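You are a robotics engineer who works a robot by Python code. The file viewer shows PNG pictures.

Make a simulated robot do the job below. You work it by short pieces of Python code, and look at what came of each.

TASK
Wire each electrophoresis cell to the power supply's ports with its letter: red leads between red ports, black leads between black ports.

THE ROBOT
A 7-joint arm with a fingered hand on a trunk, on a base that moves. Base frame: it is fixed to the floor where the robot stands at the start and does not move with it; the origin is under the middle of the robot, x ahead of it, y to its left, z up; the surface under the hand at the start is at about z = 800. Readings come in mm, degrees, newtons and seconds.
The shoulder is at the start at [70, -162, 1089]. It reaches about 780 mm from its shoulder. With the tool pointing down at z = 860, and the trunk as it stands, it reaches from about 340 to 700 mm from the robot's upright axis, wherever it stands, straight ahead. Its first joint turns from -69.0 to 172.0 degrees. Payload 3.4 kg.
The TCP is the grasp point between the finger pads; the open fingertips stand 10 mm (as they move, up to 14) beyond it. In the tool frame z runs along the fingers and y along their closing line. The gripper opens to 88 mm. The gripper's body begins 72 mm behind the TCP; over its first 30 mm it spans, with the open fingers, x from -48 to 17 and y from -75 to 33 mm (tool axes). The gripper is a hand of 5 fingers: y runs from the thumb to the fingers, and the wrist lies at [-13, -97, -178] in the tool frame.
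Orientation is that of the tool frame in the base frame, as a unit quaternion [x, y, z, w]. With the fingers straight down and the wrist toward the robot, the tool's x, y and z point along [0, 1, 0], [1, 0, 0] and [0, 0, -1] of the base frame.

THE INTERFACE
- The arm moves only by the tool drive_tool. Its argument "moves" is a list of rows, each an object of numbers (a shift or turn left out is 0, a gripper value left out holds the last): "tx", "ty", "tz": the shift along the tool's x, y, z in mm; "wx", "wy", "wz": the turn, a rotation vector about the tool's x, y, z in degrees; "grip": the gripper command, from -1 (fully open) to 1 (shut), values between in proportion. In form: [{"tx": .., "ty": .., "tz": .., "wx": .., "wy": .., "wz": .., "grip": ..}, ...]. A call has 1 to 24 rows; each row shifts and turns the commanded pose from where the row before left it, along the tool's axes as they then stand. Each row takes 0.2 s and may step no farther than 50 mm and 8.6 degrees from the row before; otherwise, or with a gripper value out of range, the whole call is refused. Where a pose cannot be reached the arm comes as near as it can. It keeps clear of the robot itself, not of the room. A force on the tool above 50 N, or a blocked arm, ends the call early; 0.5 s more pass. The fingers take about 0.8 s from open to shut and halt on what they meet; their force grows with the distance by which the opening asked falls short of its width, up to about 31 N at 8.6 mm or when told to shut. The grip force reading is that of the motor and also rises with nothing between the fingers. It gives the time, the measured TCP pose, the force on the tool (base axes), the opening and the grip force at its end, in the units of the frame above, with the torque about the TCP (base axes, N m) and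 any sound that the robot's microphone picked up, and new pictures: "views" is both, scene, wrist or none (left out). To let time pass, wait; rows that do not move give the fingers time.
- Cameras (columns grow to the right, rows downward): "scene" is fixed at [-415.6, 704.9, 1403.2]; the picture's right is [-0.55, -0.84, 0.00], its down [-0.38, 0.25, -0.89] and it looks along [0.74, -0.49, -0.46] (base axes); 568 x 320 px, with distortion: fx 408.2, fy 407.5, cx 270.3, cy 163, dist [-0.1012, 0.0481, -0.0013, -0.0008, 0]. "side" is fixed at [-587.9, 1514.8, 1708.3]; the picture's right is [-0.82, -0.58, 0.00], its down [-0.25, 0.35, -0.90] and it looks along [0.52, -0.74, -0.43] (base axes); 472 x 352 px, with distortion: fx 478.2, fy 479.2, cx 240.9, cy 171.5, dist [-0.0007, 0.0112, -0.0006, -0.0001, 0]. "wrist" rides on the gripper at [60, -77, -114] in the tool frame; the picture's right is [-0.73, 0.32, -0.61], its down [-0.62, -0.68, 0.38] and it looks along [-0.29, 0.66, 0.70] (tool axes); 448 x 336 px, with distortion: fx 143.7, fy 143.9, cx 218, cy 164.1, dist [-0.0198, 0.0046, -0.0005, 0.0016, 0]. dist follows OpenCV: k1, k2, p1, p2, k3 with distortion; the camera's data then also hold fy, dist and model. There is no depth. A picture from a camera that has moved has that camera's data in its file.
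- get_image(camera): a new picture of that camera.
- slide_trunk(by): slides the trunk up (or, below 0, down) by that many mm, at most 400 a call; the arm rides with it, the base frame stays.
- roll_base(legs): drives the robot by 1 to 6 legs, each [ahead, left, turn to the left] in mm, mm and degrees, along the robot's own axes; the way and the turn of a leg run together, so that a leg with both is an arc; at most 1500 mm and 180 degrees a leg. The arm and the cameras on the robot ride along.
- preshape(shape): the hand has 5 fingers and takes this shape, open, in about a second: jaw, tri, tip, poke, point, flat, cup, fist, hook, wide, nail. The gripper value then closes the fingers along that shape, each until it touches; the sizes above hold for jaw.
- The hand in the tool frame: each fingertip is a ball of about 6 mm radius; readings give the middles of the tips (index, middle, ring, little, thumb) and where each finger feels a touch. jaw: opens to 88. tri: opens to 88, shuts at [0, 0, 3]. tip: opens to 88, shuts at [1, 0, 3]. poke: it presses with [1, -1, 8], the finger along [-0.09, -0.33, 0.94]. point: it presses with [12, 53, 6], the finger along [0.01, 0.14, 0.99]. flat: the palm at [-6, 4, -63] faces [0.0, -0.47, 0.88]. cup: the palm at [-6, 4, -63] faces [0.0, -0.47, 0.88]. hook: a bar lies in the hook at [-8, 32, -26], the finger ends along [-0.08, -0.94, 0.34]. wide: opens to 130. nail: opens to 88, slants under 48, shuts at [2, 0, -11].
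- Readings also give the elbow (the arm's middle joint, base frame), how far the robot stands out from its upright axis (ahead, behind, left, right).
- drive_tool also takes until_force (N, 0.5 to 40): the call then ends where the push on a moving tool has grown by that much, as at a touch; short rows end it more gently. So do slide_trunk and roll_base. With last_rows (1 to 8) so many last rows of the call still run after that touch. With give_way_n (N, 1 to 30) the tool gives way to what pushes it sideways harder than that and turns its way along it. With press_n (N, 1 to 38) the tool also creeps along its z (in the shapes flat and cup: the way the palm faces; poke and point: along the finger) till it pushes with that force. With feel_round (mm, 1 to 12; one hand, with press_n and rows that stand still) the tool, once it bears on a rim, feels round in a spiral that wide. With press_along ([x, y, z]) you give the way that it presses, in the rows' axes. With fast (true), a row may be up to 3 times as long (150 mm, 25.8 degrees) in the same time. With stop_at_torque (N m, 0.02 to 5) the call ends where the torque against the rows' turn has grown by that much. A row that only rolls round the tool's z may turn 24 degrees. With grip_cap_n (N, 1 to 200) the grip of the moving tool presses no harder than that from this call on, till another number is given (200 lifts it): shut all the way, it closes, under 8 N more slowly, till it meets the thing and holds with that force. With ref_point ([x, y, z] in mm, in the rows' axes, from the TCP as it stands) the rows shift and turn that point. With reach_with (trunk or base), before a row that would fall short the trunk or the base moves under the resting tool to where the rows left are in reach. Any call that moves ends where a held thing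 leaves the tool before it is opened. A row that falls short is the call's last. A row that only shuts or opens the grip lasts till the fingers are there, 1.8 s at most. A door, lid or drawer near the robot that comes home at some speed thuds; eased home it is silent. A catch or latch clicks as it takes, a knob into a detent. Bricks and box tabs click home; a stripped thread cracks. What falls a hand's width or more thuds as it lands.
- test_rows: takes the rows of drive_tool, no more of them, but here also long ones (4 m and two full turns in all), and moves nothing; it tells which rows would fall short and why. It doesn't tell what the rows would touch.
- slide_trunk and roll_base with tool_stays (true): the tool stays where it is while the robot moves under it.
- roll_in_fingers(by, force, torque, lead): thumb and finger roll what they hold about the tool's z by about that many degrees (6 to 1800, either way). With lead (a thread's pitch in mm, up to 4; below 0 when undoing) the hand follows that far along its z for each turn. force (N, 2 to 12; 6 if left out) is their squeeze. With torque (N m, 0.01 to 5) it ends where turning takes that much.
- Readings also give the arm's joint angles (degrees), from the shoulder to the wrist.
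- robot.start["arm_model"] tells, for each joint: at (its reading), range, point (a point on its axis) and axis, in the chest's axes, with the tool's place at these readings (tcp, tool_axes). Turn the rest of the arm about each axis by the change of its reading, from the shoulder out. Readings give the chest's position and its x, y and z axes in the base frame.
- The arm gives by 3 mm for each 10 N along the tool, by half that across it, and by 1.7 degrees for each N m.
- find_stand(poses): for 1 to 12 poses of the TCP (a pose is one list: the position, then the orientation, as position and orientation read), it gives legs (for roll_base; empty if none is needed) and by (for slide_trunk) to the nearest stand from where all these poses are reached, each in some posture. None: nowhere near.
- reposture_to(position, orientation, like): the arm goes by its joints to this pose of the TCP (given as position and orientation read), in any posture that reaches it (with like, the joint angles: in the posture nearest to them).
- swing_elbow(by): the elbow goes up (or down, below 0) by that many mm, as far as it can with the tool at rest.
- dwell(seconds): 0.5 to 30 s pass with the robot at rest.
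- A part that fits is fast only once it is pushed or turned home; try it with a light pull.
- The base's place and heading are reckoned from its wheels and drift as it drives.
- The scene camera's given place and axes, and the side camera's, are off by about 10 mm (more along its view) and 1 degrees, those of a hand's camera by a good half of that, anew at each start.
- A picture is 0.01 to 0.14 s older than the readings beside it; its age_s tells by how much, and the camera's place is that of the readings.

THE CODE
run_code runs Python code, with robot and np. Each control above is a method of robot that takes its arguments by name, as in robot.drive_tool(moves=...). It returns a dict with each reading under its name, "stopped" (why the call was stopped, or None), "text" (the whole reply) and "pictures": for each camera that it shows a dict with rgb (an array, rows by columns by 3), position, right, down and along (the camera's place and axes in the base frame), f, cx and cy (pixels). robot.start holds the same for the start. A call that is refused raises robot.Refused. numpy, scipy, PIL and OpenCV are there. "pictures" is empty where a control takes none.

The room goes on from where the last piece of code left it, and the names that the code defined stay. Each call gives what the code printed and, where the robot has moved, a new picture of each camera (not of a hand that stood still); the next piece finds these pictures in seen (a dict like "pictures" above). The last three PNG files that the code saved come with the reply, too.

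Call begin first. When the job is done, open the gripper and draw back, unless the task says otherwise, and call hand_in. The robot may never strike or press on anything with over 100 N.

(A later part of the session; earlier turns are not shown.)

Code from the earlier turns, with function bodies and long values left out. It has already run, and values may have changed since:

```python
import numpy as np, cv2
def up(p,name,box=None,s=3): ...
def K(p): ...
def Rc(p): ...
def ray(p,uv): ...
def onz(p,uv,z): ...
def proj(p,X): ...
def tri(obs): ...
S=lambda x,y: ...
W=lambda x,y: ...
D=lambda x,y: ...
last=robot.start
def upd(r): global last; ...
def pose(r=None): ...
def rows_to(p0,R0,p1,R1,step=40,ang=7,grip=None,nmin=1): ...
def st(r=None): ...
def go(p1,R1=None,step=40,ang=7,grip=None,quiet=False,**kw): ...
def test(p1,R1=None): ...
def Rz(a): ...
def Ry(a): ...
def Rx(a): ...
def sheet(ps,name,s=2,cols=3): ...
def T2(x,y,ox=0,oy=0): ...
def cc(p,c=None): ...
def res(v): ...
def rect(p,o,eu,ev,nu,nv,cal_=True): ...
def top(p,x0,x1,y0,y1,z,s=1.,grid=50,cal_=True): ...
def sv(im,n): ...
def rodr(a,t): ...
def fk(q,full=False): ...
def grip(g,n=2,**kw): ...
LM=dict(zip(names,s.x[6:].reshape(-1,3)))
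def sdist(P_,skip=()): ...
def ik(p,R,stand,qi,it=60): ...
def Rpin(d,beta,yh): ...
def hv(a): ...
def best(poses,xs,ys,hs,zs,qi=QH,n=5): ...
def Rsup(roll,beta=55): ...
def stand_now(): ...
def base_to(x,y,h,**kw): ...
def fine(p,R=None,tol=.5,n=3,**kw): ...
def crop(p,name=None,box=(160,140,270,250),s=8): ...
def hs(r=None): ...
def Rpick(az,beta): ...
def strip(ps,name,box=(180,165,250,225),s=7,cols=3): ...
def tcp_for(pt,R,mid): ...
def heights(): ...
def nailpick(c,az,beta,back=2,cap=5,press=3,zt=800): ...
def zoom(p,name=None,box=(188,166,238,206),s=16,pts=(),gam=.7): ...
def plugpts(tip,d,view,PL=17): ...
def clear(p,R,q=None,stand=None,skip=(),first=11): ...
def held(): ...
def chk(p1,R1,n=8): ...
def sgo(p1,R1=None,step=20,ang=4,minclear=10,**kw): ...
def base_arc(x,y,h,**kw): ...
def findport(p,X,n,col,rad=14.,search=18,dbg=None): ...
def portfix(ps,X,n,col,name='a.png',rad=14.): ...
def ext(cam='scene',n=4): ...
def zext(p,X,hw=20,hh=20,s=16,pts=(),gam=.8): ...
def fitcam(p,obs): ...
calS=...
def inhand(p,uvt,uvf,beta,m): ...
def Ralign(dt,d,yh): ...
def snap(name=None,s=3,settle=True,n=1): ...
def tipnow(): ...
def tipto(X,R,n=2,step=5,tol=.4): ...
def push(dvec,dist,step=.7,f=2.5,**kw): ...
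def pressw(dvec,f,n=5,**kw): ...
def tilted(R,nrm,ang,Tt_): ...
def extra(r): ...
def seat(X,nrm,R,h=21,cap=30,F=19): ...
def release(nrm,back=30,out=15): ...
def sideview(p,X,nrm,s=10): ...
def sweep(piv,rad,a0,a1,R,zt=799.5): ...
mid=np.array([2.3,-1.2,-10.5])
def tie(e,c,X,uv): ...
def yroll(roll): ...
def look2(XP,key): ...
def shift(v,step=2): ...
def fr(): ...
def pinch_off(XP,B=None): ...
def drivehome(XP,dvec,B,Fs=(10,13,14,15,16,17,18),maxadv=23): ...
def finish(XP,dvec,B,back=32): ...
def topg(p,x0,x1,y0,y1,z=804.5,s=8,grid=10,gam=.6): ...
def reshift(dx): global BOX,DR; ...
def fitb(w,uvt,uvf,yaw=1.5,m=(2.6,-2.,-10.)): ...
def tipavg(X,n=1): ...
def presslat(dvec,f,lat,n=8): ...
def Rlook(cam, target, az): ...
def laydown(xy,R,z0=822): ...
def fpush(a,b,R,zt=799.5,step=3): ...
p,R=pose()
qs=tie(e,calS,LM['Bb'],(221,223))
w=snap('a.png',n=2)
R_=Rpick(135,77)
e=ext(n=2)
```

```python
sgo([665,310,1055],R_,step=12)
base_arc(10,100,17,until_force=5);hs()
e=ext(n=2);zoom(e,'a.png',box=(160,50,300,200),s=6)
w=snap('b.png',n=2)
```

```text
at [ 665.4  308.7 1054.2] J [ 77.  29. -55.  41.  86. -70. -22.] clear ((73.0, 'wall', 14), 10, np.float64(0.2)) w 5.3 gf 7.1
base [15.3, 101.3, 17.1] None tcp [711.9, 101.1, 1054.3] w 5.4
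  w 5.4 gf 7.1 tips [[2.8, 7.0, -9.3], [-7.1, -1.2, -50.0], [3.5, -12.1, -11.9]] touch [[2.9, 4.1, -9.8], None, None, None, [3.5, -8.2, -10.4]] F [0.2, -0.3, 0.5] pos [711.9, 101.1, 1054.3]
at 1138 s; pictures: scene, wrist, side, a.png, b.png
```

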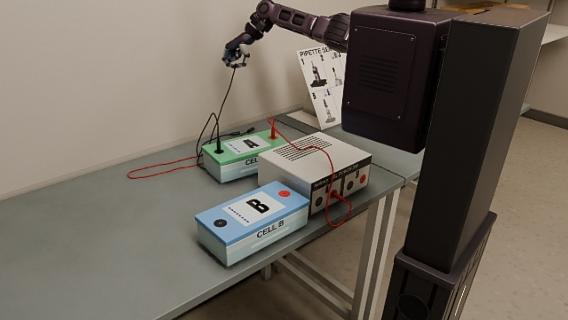

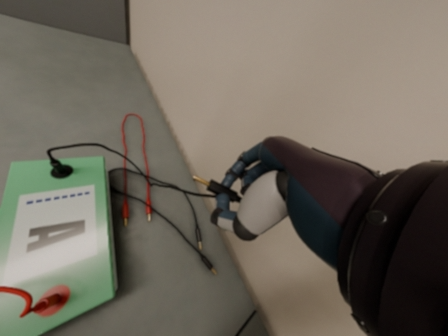

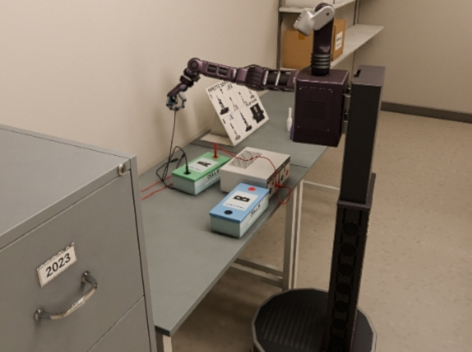

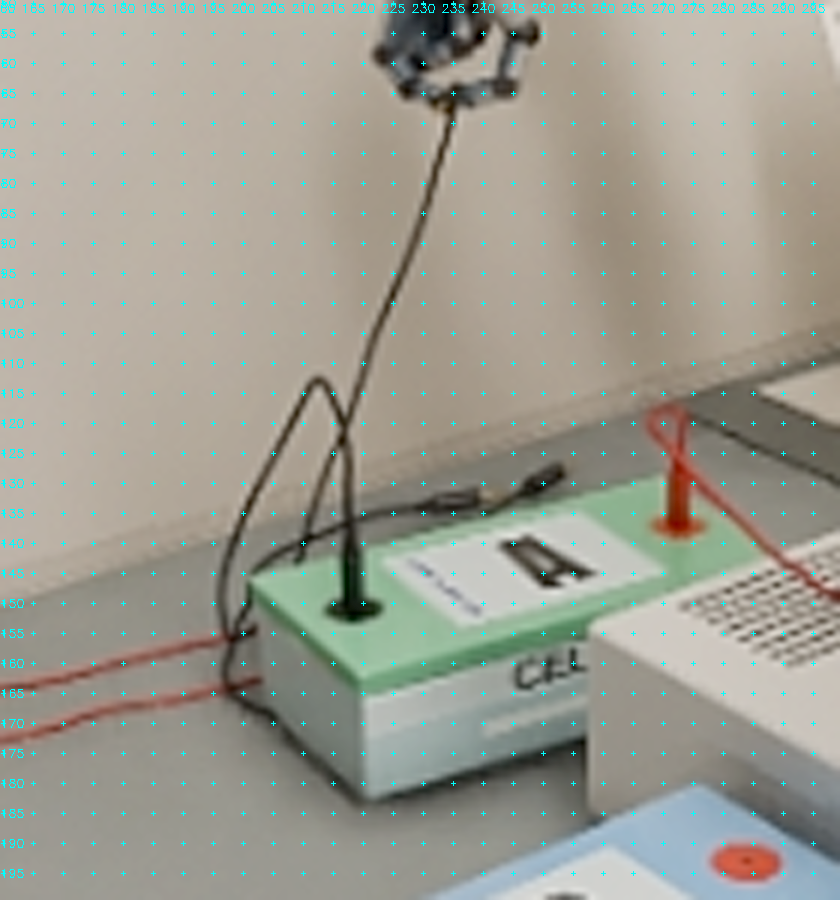

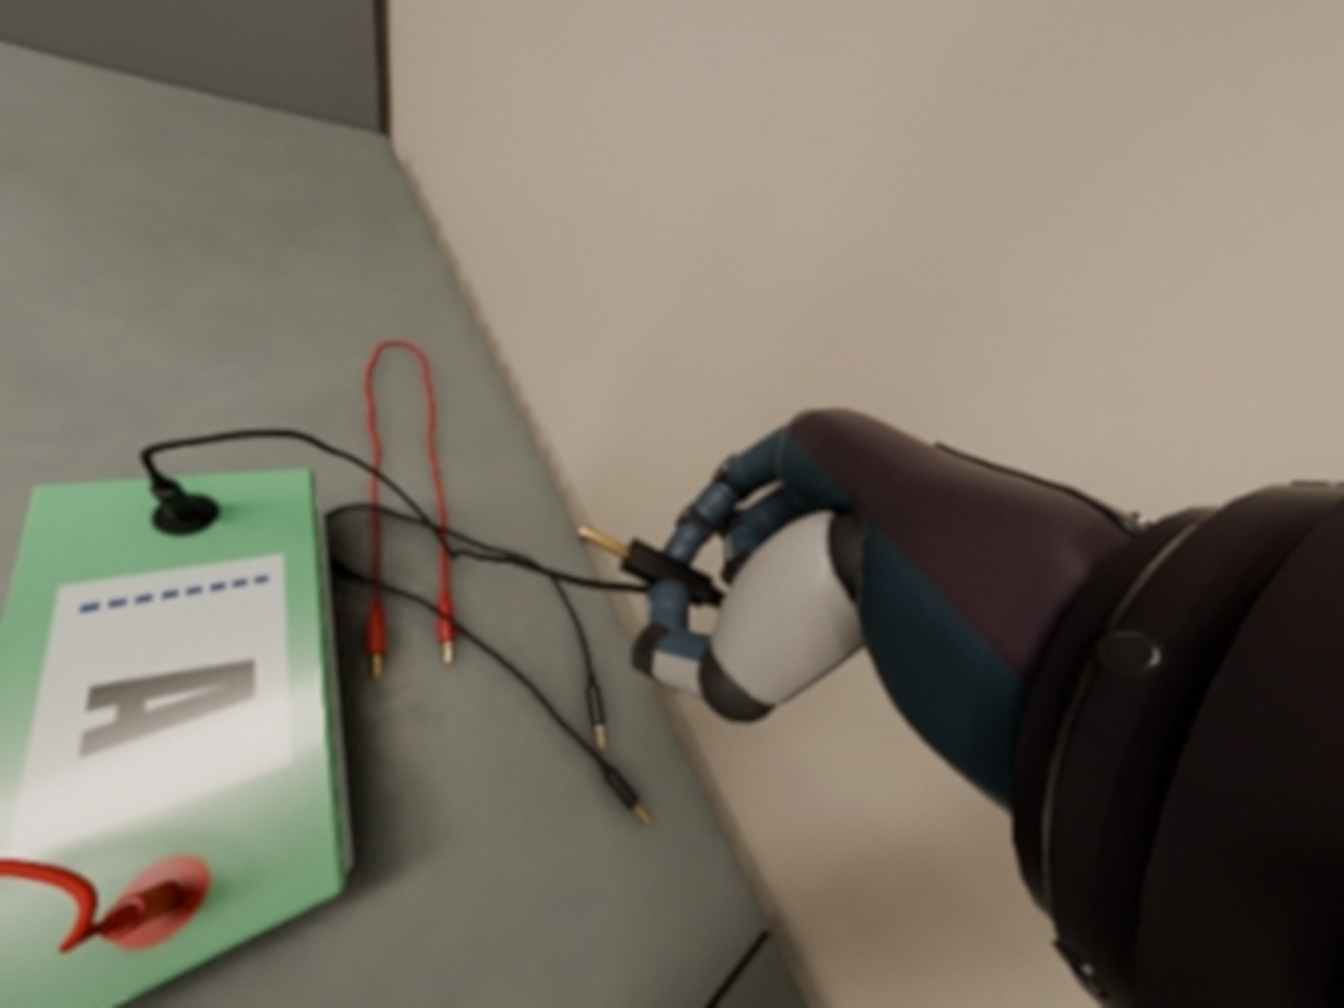

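```python
R2=Rpick(150,75)
sgo([690,40,1000],Rpick(140,77),step=12)
base_arc(20,55,22,tool_stays=True);hs()
upd(robot.slide_trunk(by=-100));hs()
sgo([690,-20,860],R2,step=10)
w=snap('b.png',n=1)
laydown((690,-35),R2)
sgo([735,50,900],Rpick(110,90),step=12)
w=snap('a.png',n=2);sv(topg(w,620,800,-80,300,s=3.5,grid=20),'c.png')
```

```text
at [688.2  41.  999.6] J [ 67.  38. -51.  49.  90. -69. -29.] clear ((76.1, 'wall', 14), 11, np.float64(0.0)) w 5.7 gf 7.2
base [18.7, 55.7, 21.7] None tcp [687.7, 41.6, 999.5] w 5.7
  w 5.7 gf 7.2 tips [[2.8, 6.7, -9.9], [-7.1, -1.2, -50.0], [3.3, -12.4, -12.0]] touch [[3.0, 3.4, -10.4], None, None, None, [2.5, -7.9, -12.2]] F [-0.1, 0.1, 0.0] pos [687.7, 41.6, 999.5] 
  w 5.1 gf 7.1 tips [[2.8, 6.7, -9.9], [-7.1, -1.2, -50.0], [1.2, -13.0, -11.2]] touch [[3.6, 2.8, -10.6], None, None, None, [1.6, -9.4, -9.3]] F [0.5, -0.4, 0.0] pos [687.9, 40.3, 901.3] 
at [690.2 -17.7 859.3] J [ 65.  39. -46.  33.  96. -76. -52.] clear ((29.7, 'card', 22), 9, np.float64(0.0)) w 5.0 gf 7.4
NOT MOVED would fall short: row 1 (row 1: the arm is stretched; short by 9.0 mm and 0.0 degrees; the last pose is in reach with the trunk moved by -50.0 mm; with reach_with the robot looks for a place from which the rows are in reach)
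fingertips at the last pose, as now bent (base frame): [[694.0, -29.0, 821. ((18.8, 'card', 22), 4, np.float64(7.8))
Traceback (most recent call last):
  File "code136", line 8, in <module>
    laydown((690,-35),R2)
    ~~~~~~~^^^^^^^^^^^^^^
  File "code123", line 3, in laydown
    sgo(tcp_for([xy[0],xy[1],z0],R,mid),R,step=8,minclear=3)
    ~~~^^^^^^^^^^^^^^^^^^^^^^^^^^^^^^^^^^^^^^^^^^^^^^^^^^^^^
  File "code37", line 13, in sgo
    print('NOT MOVED',t[:300],c);raise RuntimeError('check')
                                 ^^^^^^^^^^^^^^^^^^^^^^^^^^^
RuntimeError: check
at 1146 s; pictures: scene, wrist, side, b.png
```

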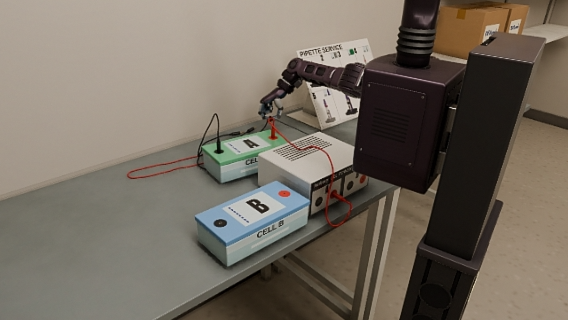

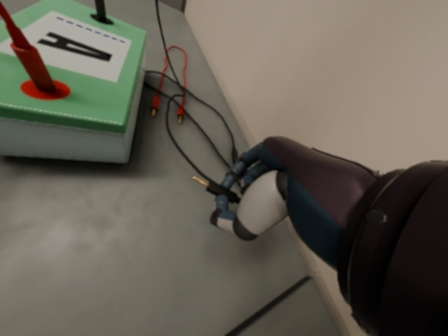

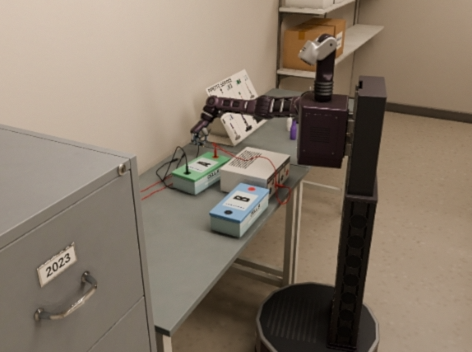

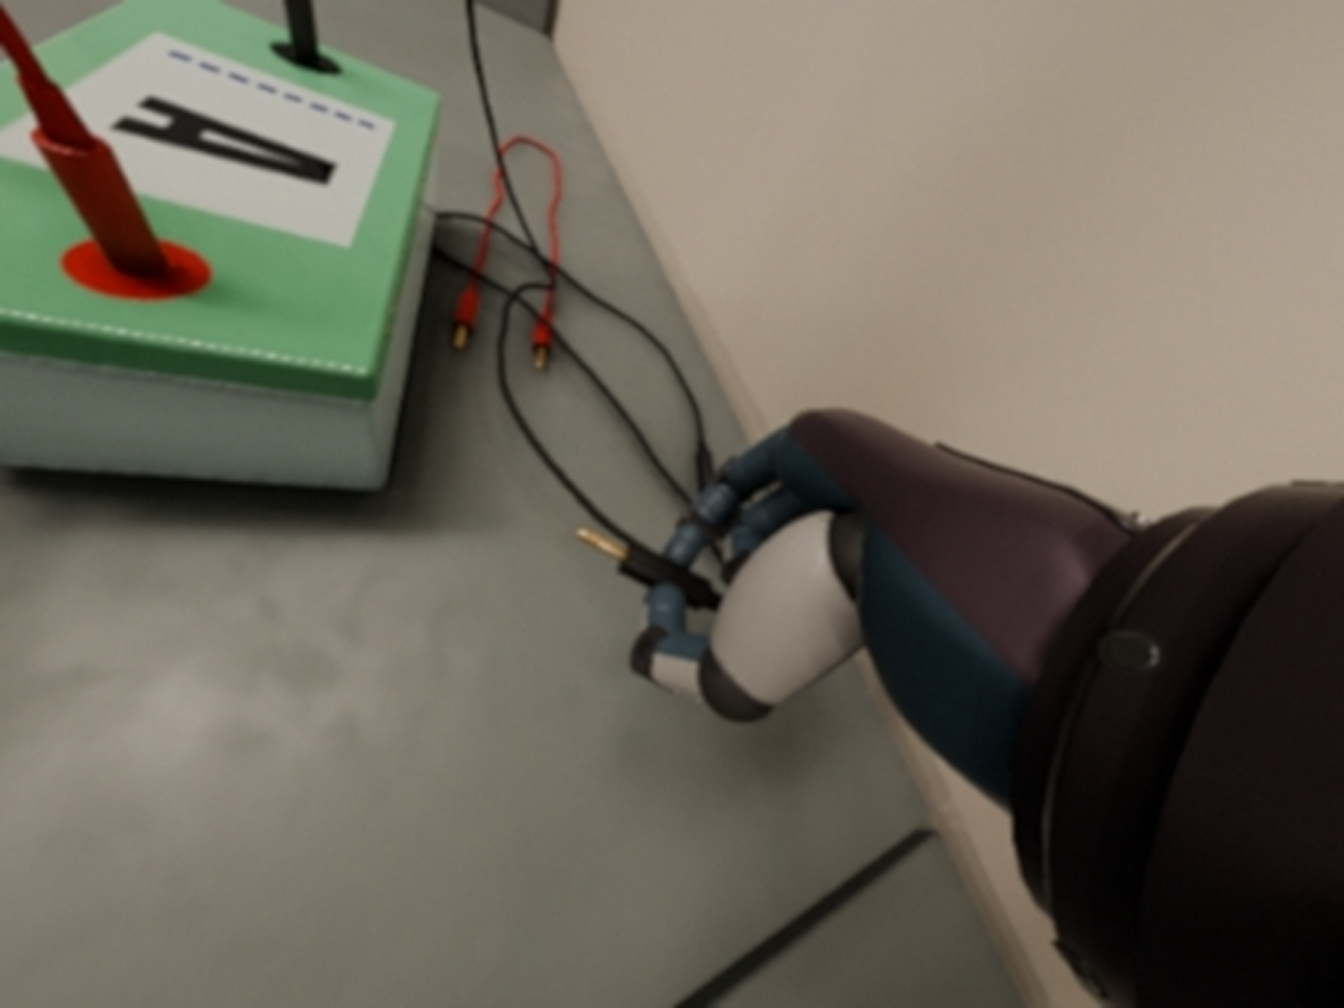

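```python
sgo([660,-15,870],R2,step=10)
upd(robot.swing_elbow(by=60));st();print(last['elbow'])
R3=Rpick(170,75)
print(chk(np.array([640,-45,800.]),R3))
sgo([640,-45,845],R3,step=10)
w=snap('b.png',n=1)
laydown((640,-48),R3)
sgo([690,-10,870],Rpick(140,85),step=12)
w=snap('a.png',n=2);sv(topg(w,580,800,-90,290,s=3.5,grid=20),'c.png')
```

```text
at [659.7 -16.6 869.1] J [ 57.  48. -45.  56.  96. -73. -39.] clear ((32.6, 'card', 22), 6, np.float64(0.0)) w 6.1 gf 7.5
pos [659.9 -16.8 869. ] F [ 0.2  0.7 -0.8] w 5.8 gf 7.0 J [ 77.  53. -90.  56. 127. -58. -46.] stop None
[414.4, -207.5, 1096.2]
((13.9, 'card', 22), 1, np.float64(0.0))
at [640.2 -45.4 844.6] J [ 73.  46. -86.  36. 129. -78. -73.] clear ((13.9, 'card', 22), 4, np.float64(0.0)) w 5.8 gf 7.5
at [639.1 -48.8 813.3] J [ 69.  44. -84.  32. 130. -76. -77.] clear ((12.2, 'card', 22), 3, np.float64(0.0)) w 5.4 gf 7.6
  w 5.3 gf 8.6 tips [[5.0, 7.3, -10.3], [-7.1, -1.2, -50.0], [1.7, -12.4, -11.4]] touch [[3.8, 4.1, -9.9], None, None, None, [2.8, -8.0, -10.9]] F [0.8, 0.6, 0.6] pos [641.5, -46.0, 795.2] 
[806.4, 841.8, 843.1, 844.7, 806.6]
at [690.1  -8.3 868.5] J [ 79.  54. -92.  63. 110. -46. -28.] clear ((17.1, 'card', 22), 9, np.float64(0.0)) w 22.8 gf 0.0
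at 1162 s; pictures: scene, wrist, side, b.png, a.png, c.png
```

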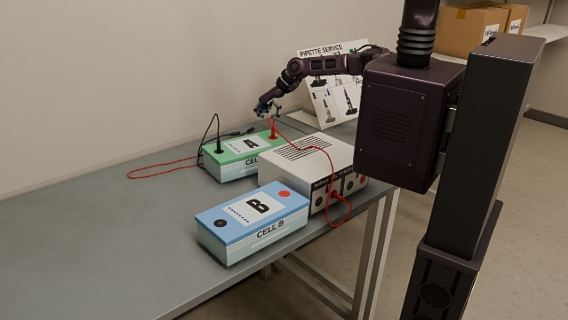

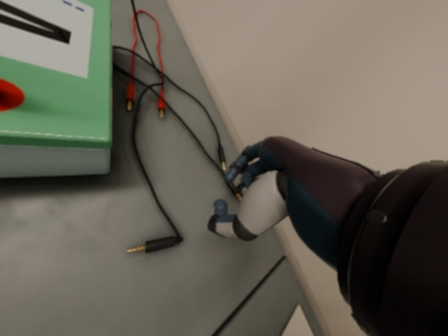

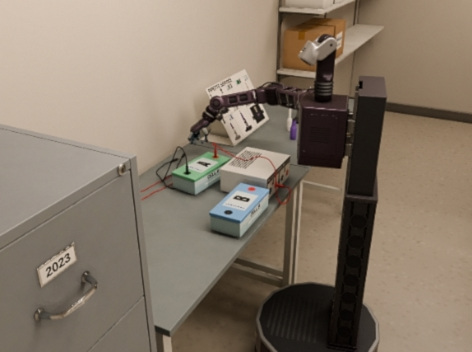

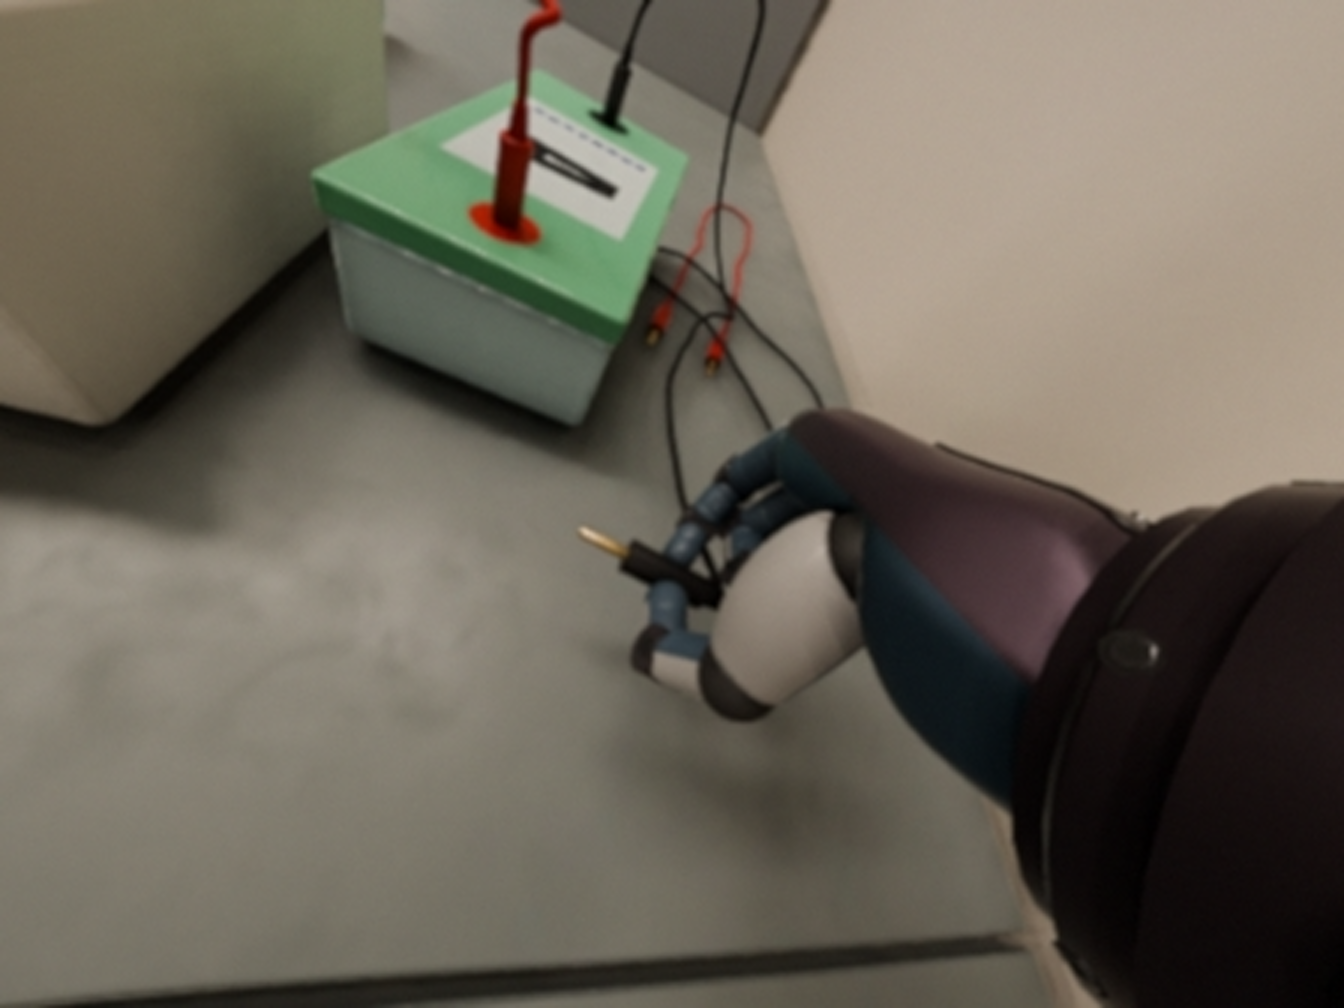

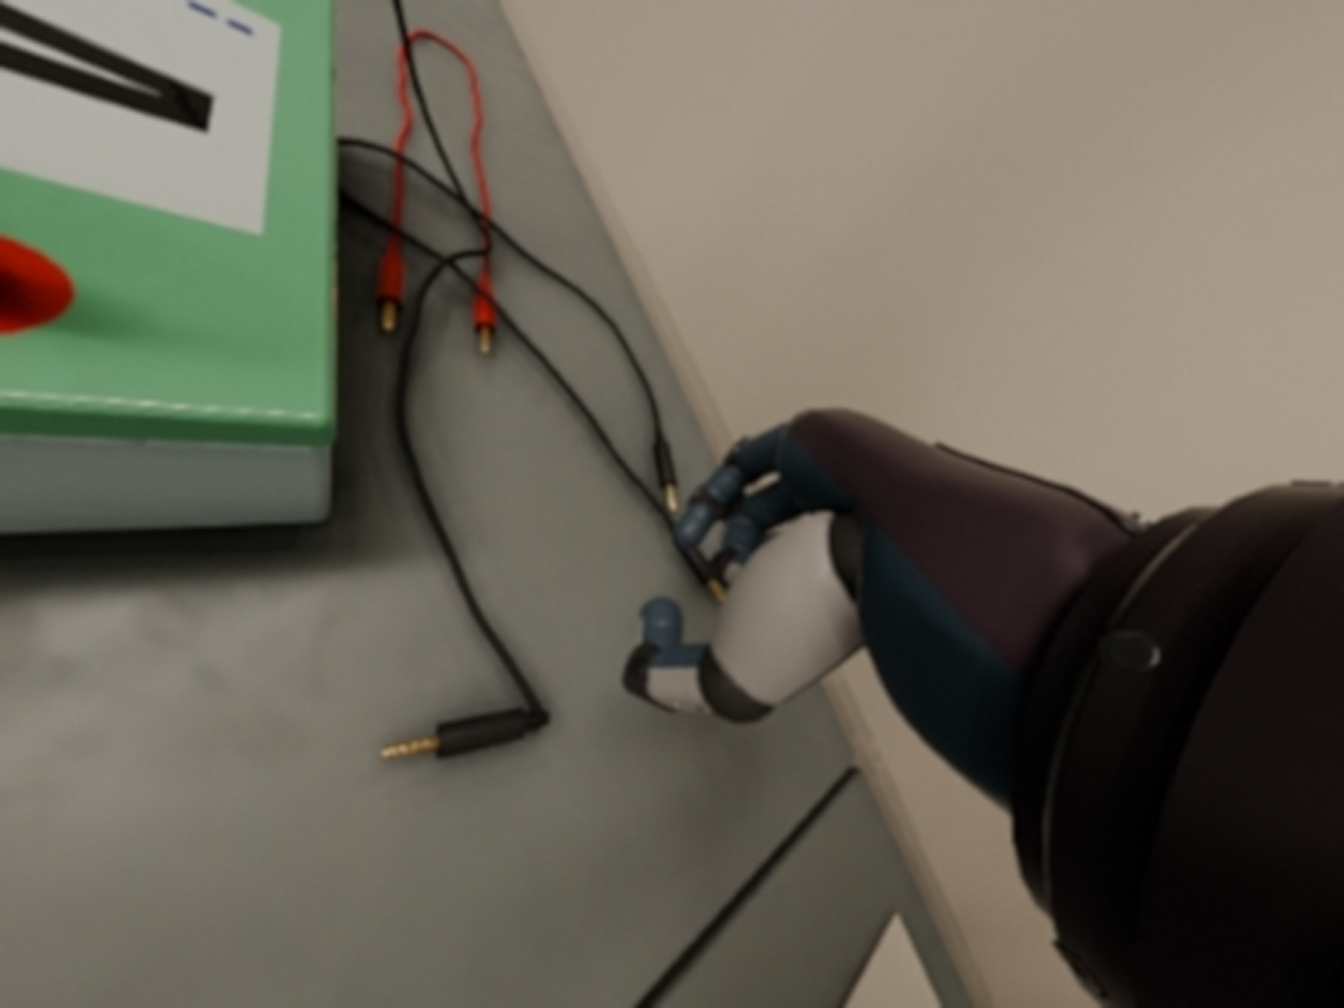

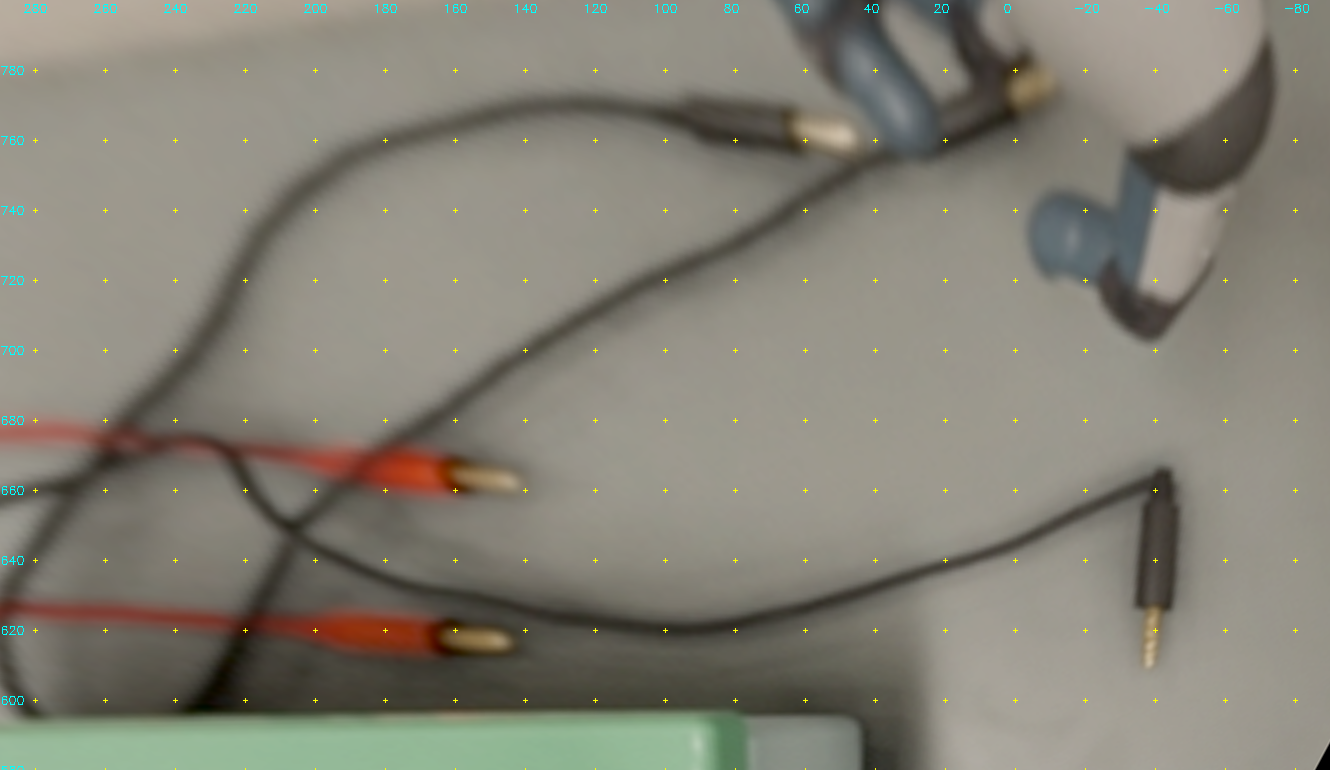

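```python
R_=Rpick(88,90)
sgo([735,50,900],Rpick(110,90),step=12)
sgo([750,55,850],R_,step=12)
w=snap('a.png',n=2);sv(topg(w,710,800,0,130,s=9),'b.png')
print(chk(tcp_for([763,77,804],R_,mid),R_),test(tcp_for([763,77,798],R_,mid),R_)[:60])
```

```text
at [734.8  49.9 900.7] J [  89.   42. -105.   64.   76.  -43.   34.] clear ((63.9, 'card', 21), 38, np.float64(0.0)) w 22.8 gf 0.0
at [750.5  54.6 850.8] J [  82.   33. -103.   53.   61.  -49.   62.] clear ((69.0, 'wall', 14), 33, np.float64(0.0)) w 22.8 gf 0.0
((52.3, 'wall', 14), 21, np.float64(0.0)) every row is in reach
fingertips at the last pose, as now be
at 1166 s; pictures: scene, wrist, side, a.png, b.png
```

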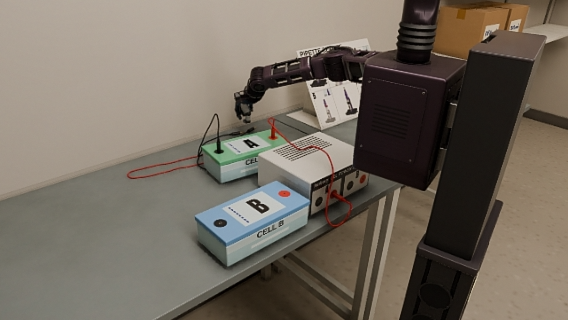

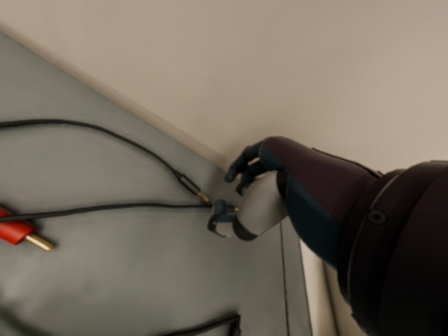

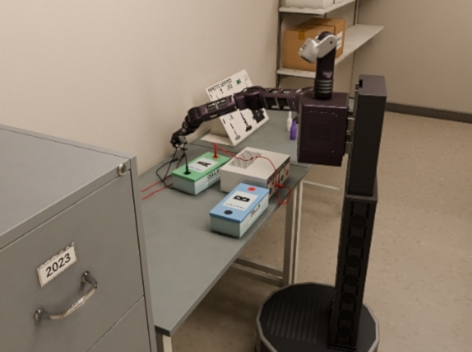

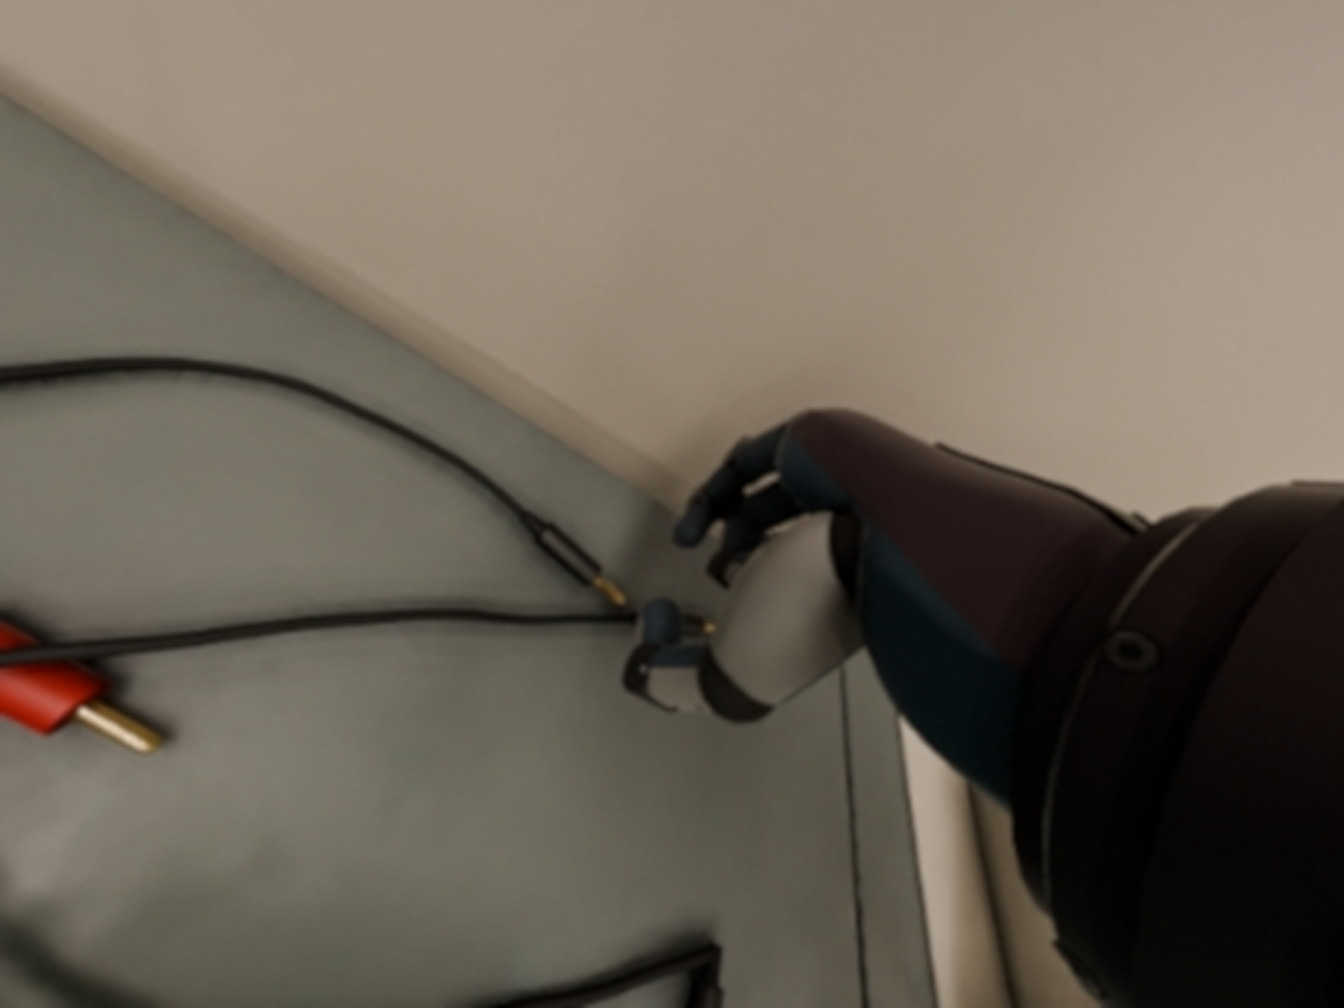

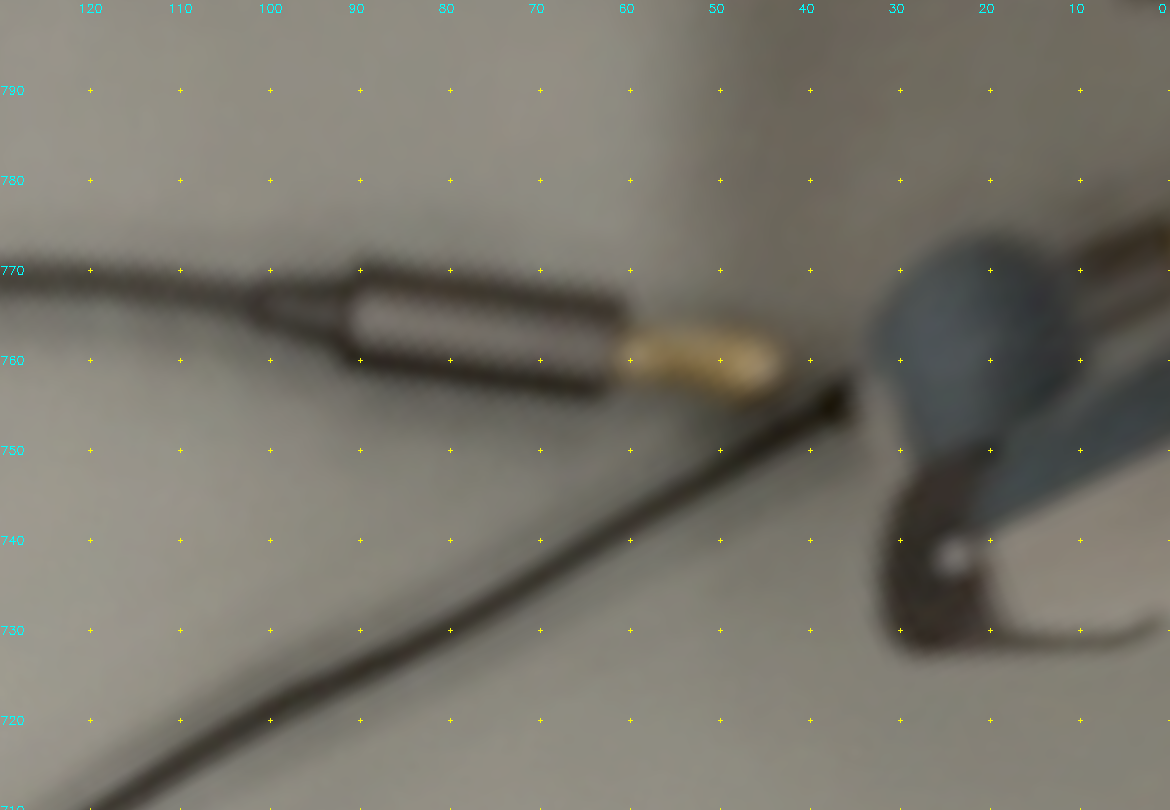

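```python
nailpick((763,77),84,90,back=-1,zt=799)
assert held()
grip(1,3,grip_cap_n=16);hs()
shift([0,0,20],4)
R_=Rpick(95,90)
sgo([710,50,890],R_,step=10)
w=snap('b.png',n=1)
R_=Rpick(105,90)
sgo([620,20,900],R_,step=10)
w=snap('a.png',n=2)
```

```text
approach err [ 0.   0.3 -1.7]
pos [764.8  74.9 795.8] F [ 0.3 -0.5  2.1] w 21.2 gf 0.1 J [  75.   18. -100.   27.   66.  -44.   54.] stop stopped in row 15: the force on the tool changed by as much as was asked; the commanded pose now lies on the row's line, as far along as the tool got
   err 9.4 mm 0.1 deg
  w 21.2 gf 0.0 tips [[1.5, 17.1, -10.1], [-8.4, -3.1, -39.8], [2.0, -17.3, -12.5]] touch [[4.2, 14.4, -3.7], None, None, None, None] F [0.5, -0.12, 2.73] pos [764.3, 75.1, 796.1] 
[806.2, 835.9, 843.9, 849.1, 808.6]
  w 8.1 gf 4.8 tips [[3.4, 7.7, -10.7], [-6.7, -2.3, -46.9], [1.9, -11.4, -11.4]] touch [[4.9, 6.3, -9.0], None, None, None, [2.8, -8.3, -12.3]] F [0.36, 0.25, 2.64] pos [764.8, 75.1, 794.7] 
[805.4, 841.6, 847.7, 852.7, 806.1]
  w 8.1 gf 5.2 tips [[3.4, 7.7, -10.7], [-6.7, -2.3, -46.9], [1.9, -11.4, -11.4]] touch [[4.2, 5.5, -9.2], None, None, None, [1.9, -7.4, -11.5]] F [0.06, 0.16, 2.84] pos [764.8, 75.1, 794.7] 
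  w 7.1 gf 15.8 tips [[3.7, 6.7, -11.4], [-6.5, -1.9, -49.4], [1.8, -11.1, -11.7]] touch [[3.0, 5.7, -10.1], None, None, None, [2.5, -8.1, -10.7]] F [0.17, 0.13, 2.76] pos [764.8, 74.8, 794.4] 
at [709.   49.2 891.3] J [  90.   44. -104.   76.   59.  -55.   64.] clear ((59.3, 'wall', 14), 27, np.float64(0.0)) w 6.8 gf 15.4
at [619.7  18.4 898.1] J [  89.   60. -103.  104.   52.  -58.   65.] clear ((99.2, 'cellA', 14), 25, np.float64(0.0)) w 6.8 gf 16.0
at 1184 s; pictures: scene, wrist, side, b.png, a.png
```

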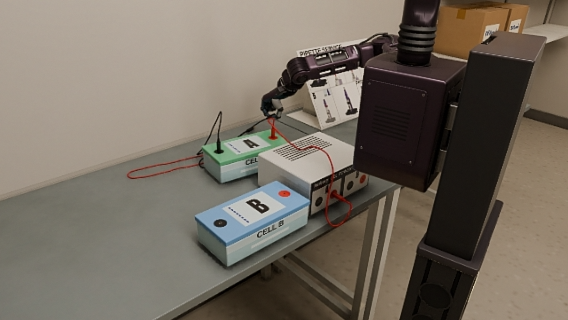

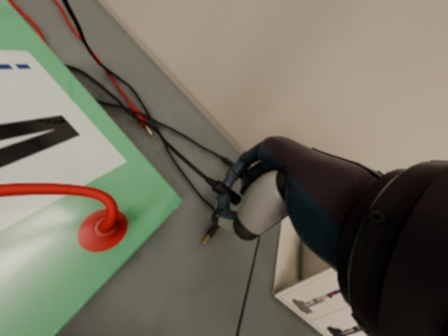

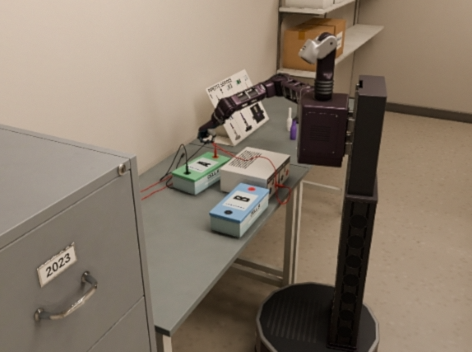

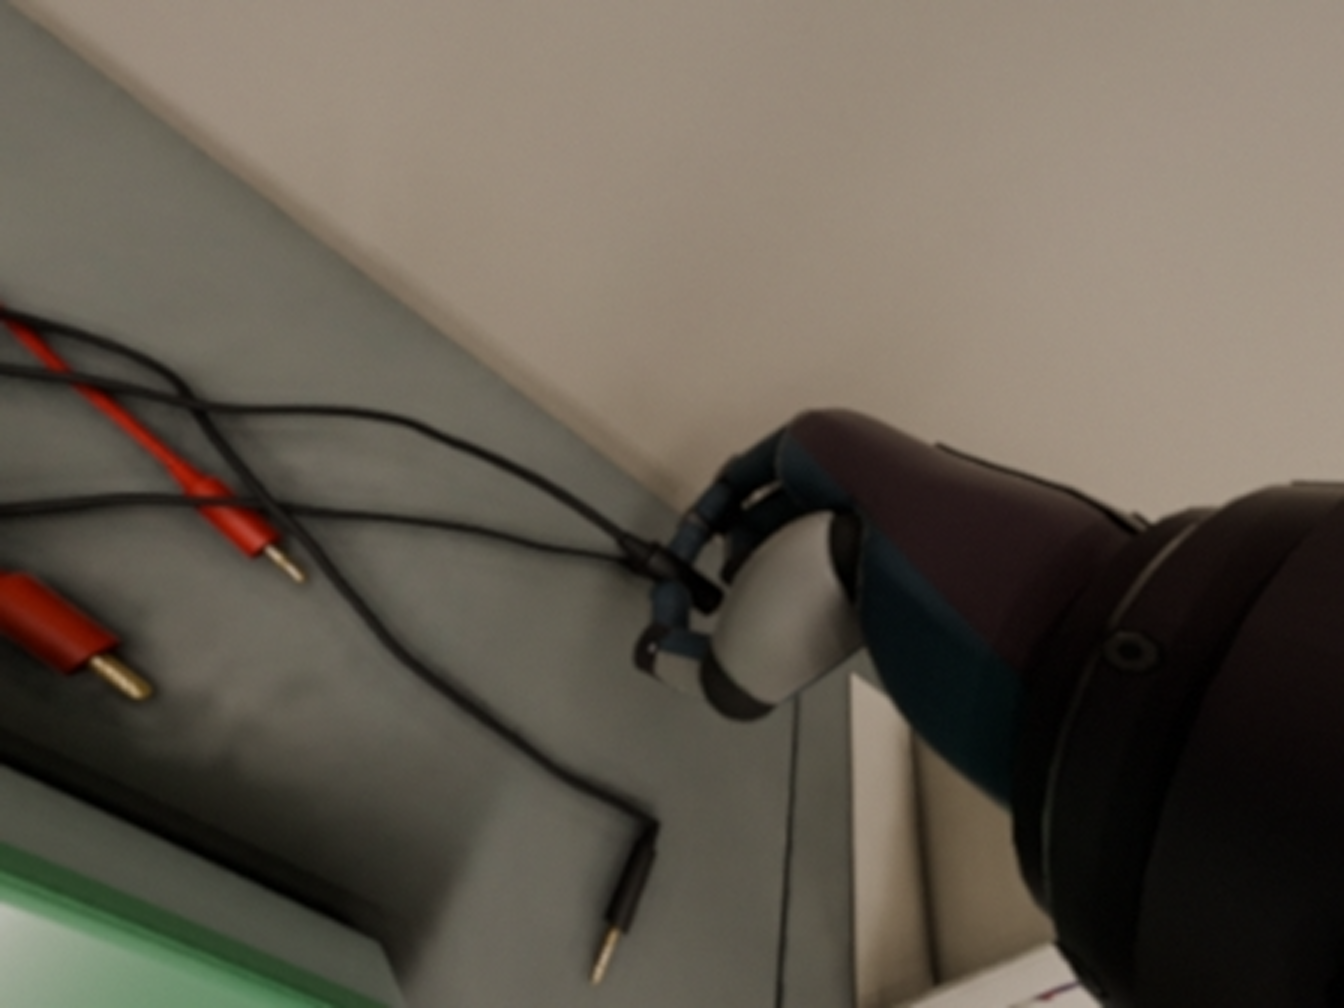

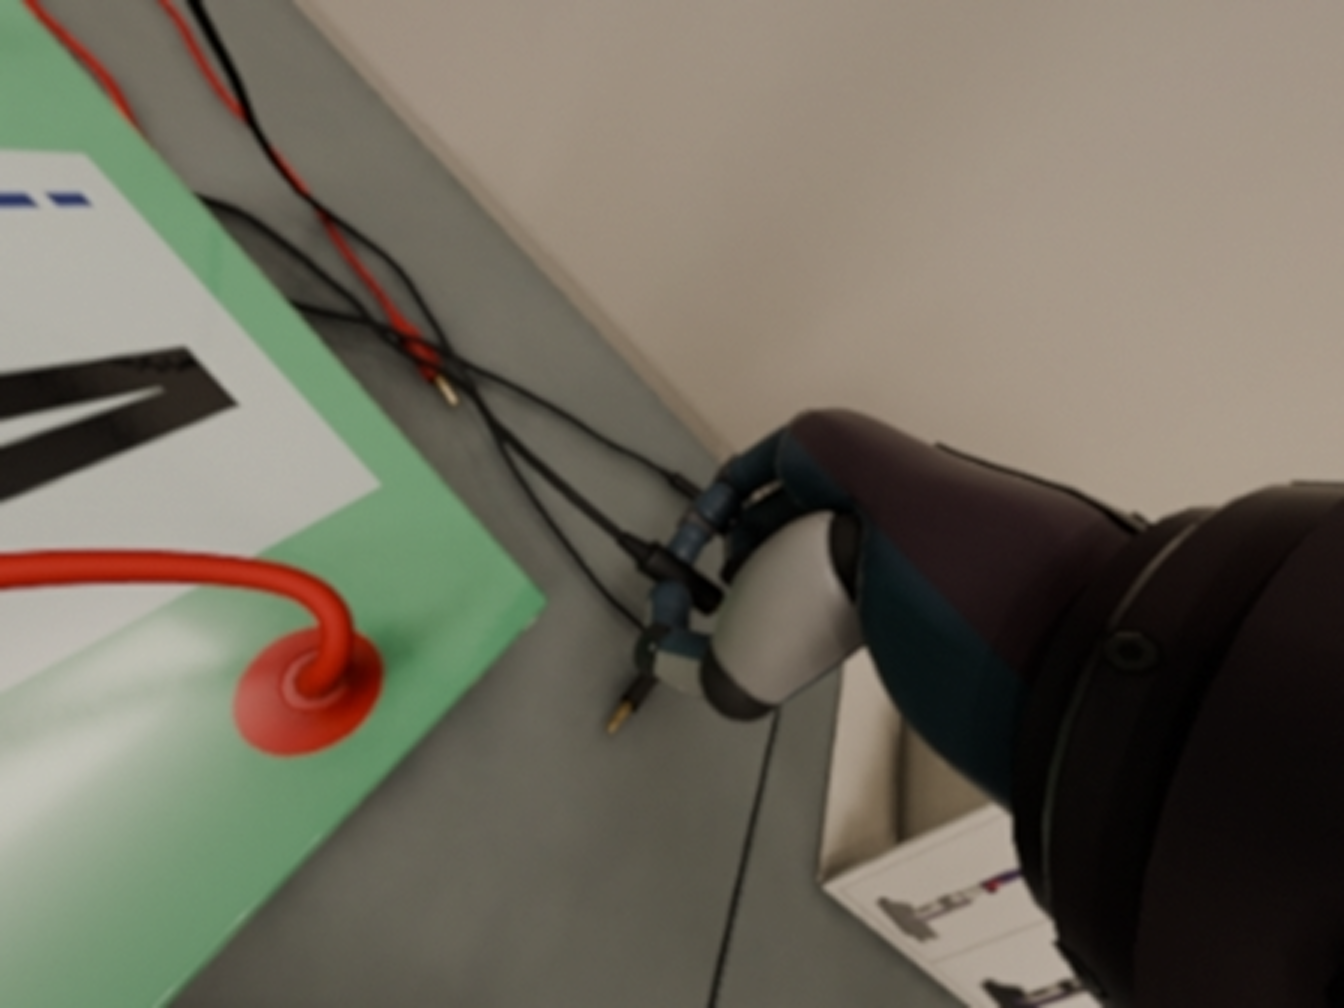

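```python
R_=Rpick(105,90)
sgo([595,-20,885],R_,step=10)
print(chk(tcp_for([582,-22,805],R_,mid),R_))
sgo(tcp_for([584,-22,850],R_,mid),R_,step=10)
laydown((582,-22),R_)
sgo([640,-10,900],Rpick(115,90),step=12)
sgo([720,70,950],Rpick(125,88),step=15)
w=snap('a.png',n=2);sv(topg(w,540,800,-90,290,s=3.5,grid=20),'c.png')
```

```text
at [595.3 -19.  885.9] J [  87.   68. -103.  111.   48.  -55.   66.] clear ((93.3, 'ps', 17), 25, np.float64(0.0)) w 6.8 gf 15.9
((19.1, 'ps', 17), 28, np.float64(0.0))
at [585.5 -24.5 839.9] J [  82.   68. -105.  111.   41.  -52.   71.] clear ((49.2, 'ps', 17), 27, np.float64(0.0)) w 6.8 gf 15.9
at [583.3 -23.1 811. ] J [  78.   66. -105.  109.   37.  -49.   74.] clear ((27.4, 'ps', 17), 30, np.float64(0.0)) w 6.8 gf 15.5
  w 6.9 gf 15.6 tips [[3.7, 6.7, -11.4], [-6.5, -1.9, -49.4], [1.8, -11.1, -11.7]] touch [[3.2, 4.4, -10.4], None, None, None, [2.1, -8.2, -12.2]] F [0.1, -0.2, 1.5] pos [583.5, -23.5, 795.2] 
[806.6, 844.6, 849.4, 853.4, 806.9]
at [641.3  -9.7 899.4] J [  91.   64. -103.   98.   64.  -48.   43.] clear ((53.5, 'ps', 17), 30, np.float64(0.0)) w 22.2 gf 0.1
at [719.9  68.5 949.8] J [ 92.  44. -95.  65.  89. -50.  10.] clear ((85.6, 'wall', 14), 32, np.float64(0.0)) w 22.2 gf 0.0
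at 1203 s; pictures: scene, wrist, side, a.png, c.png
```

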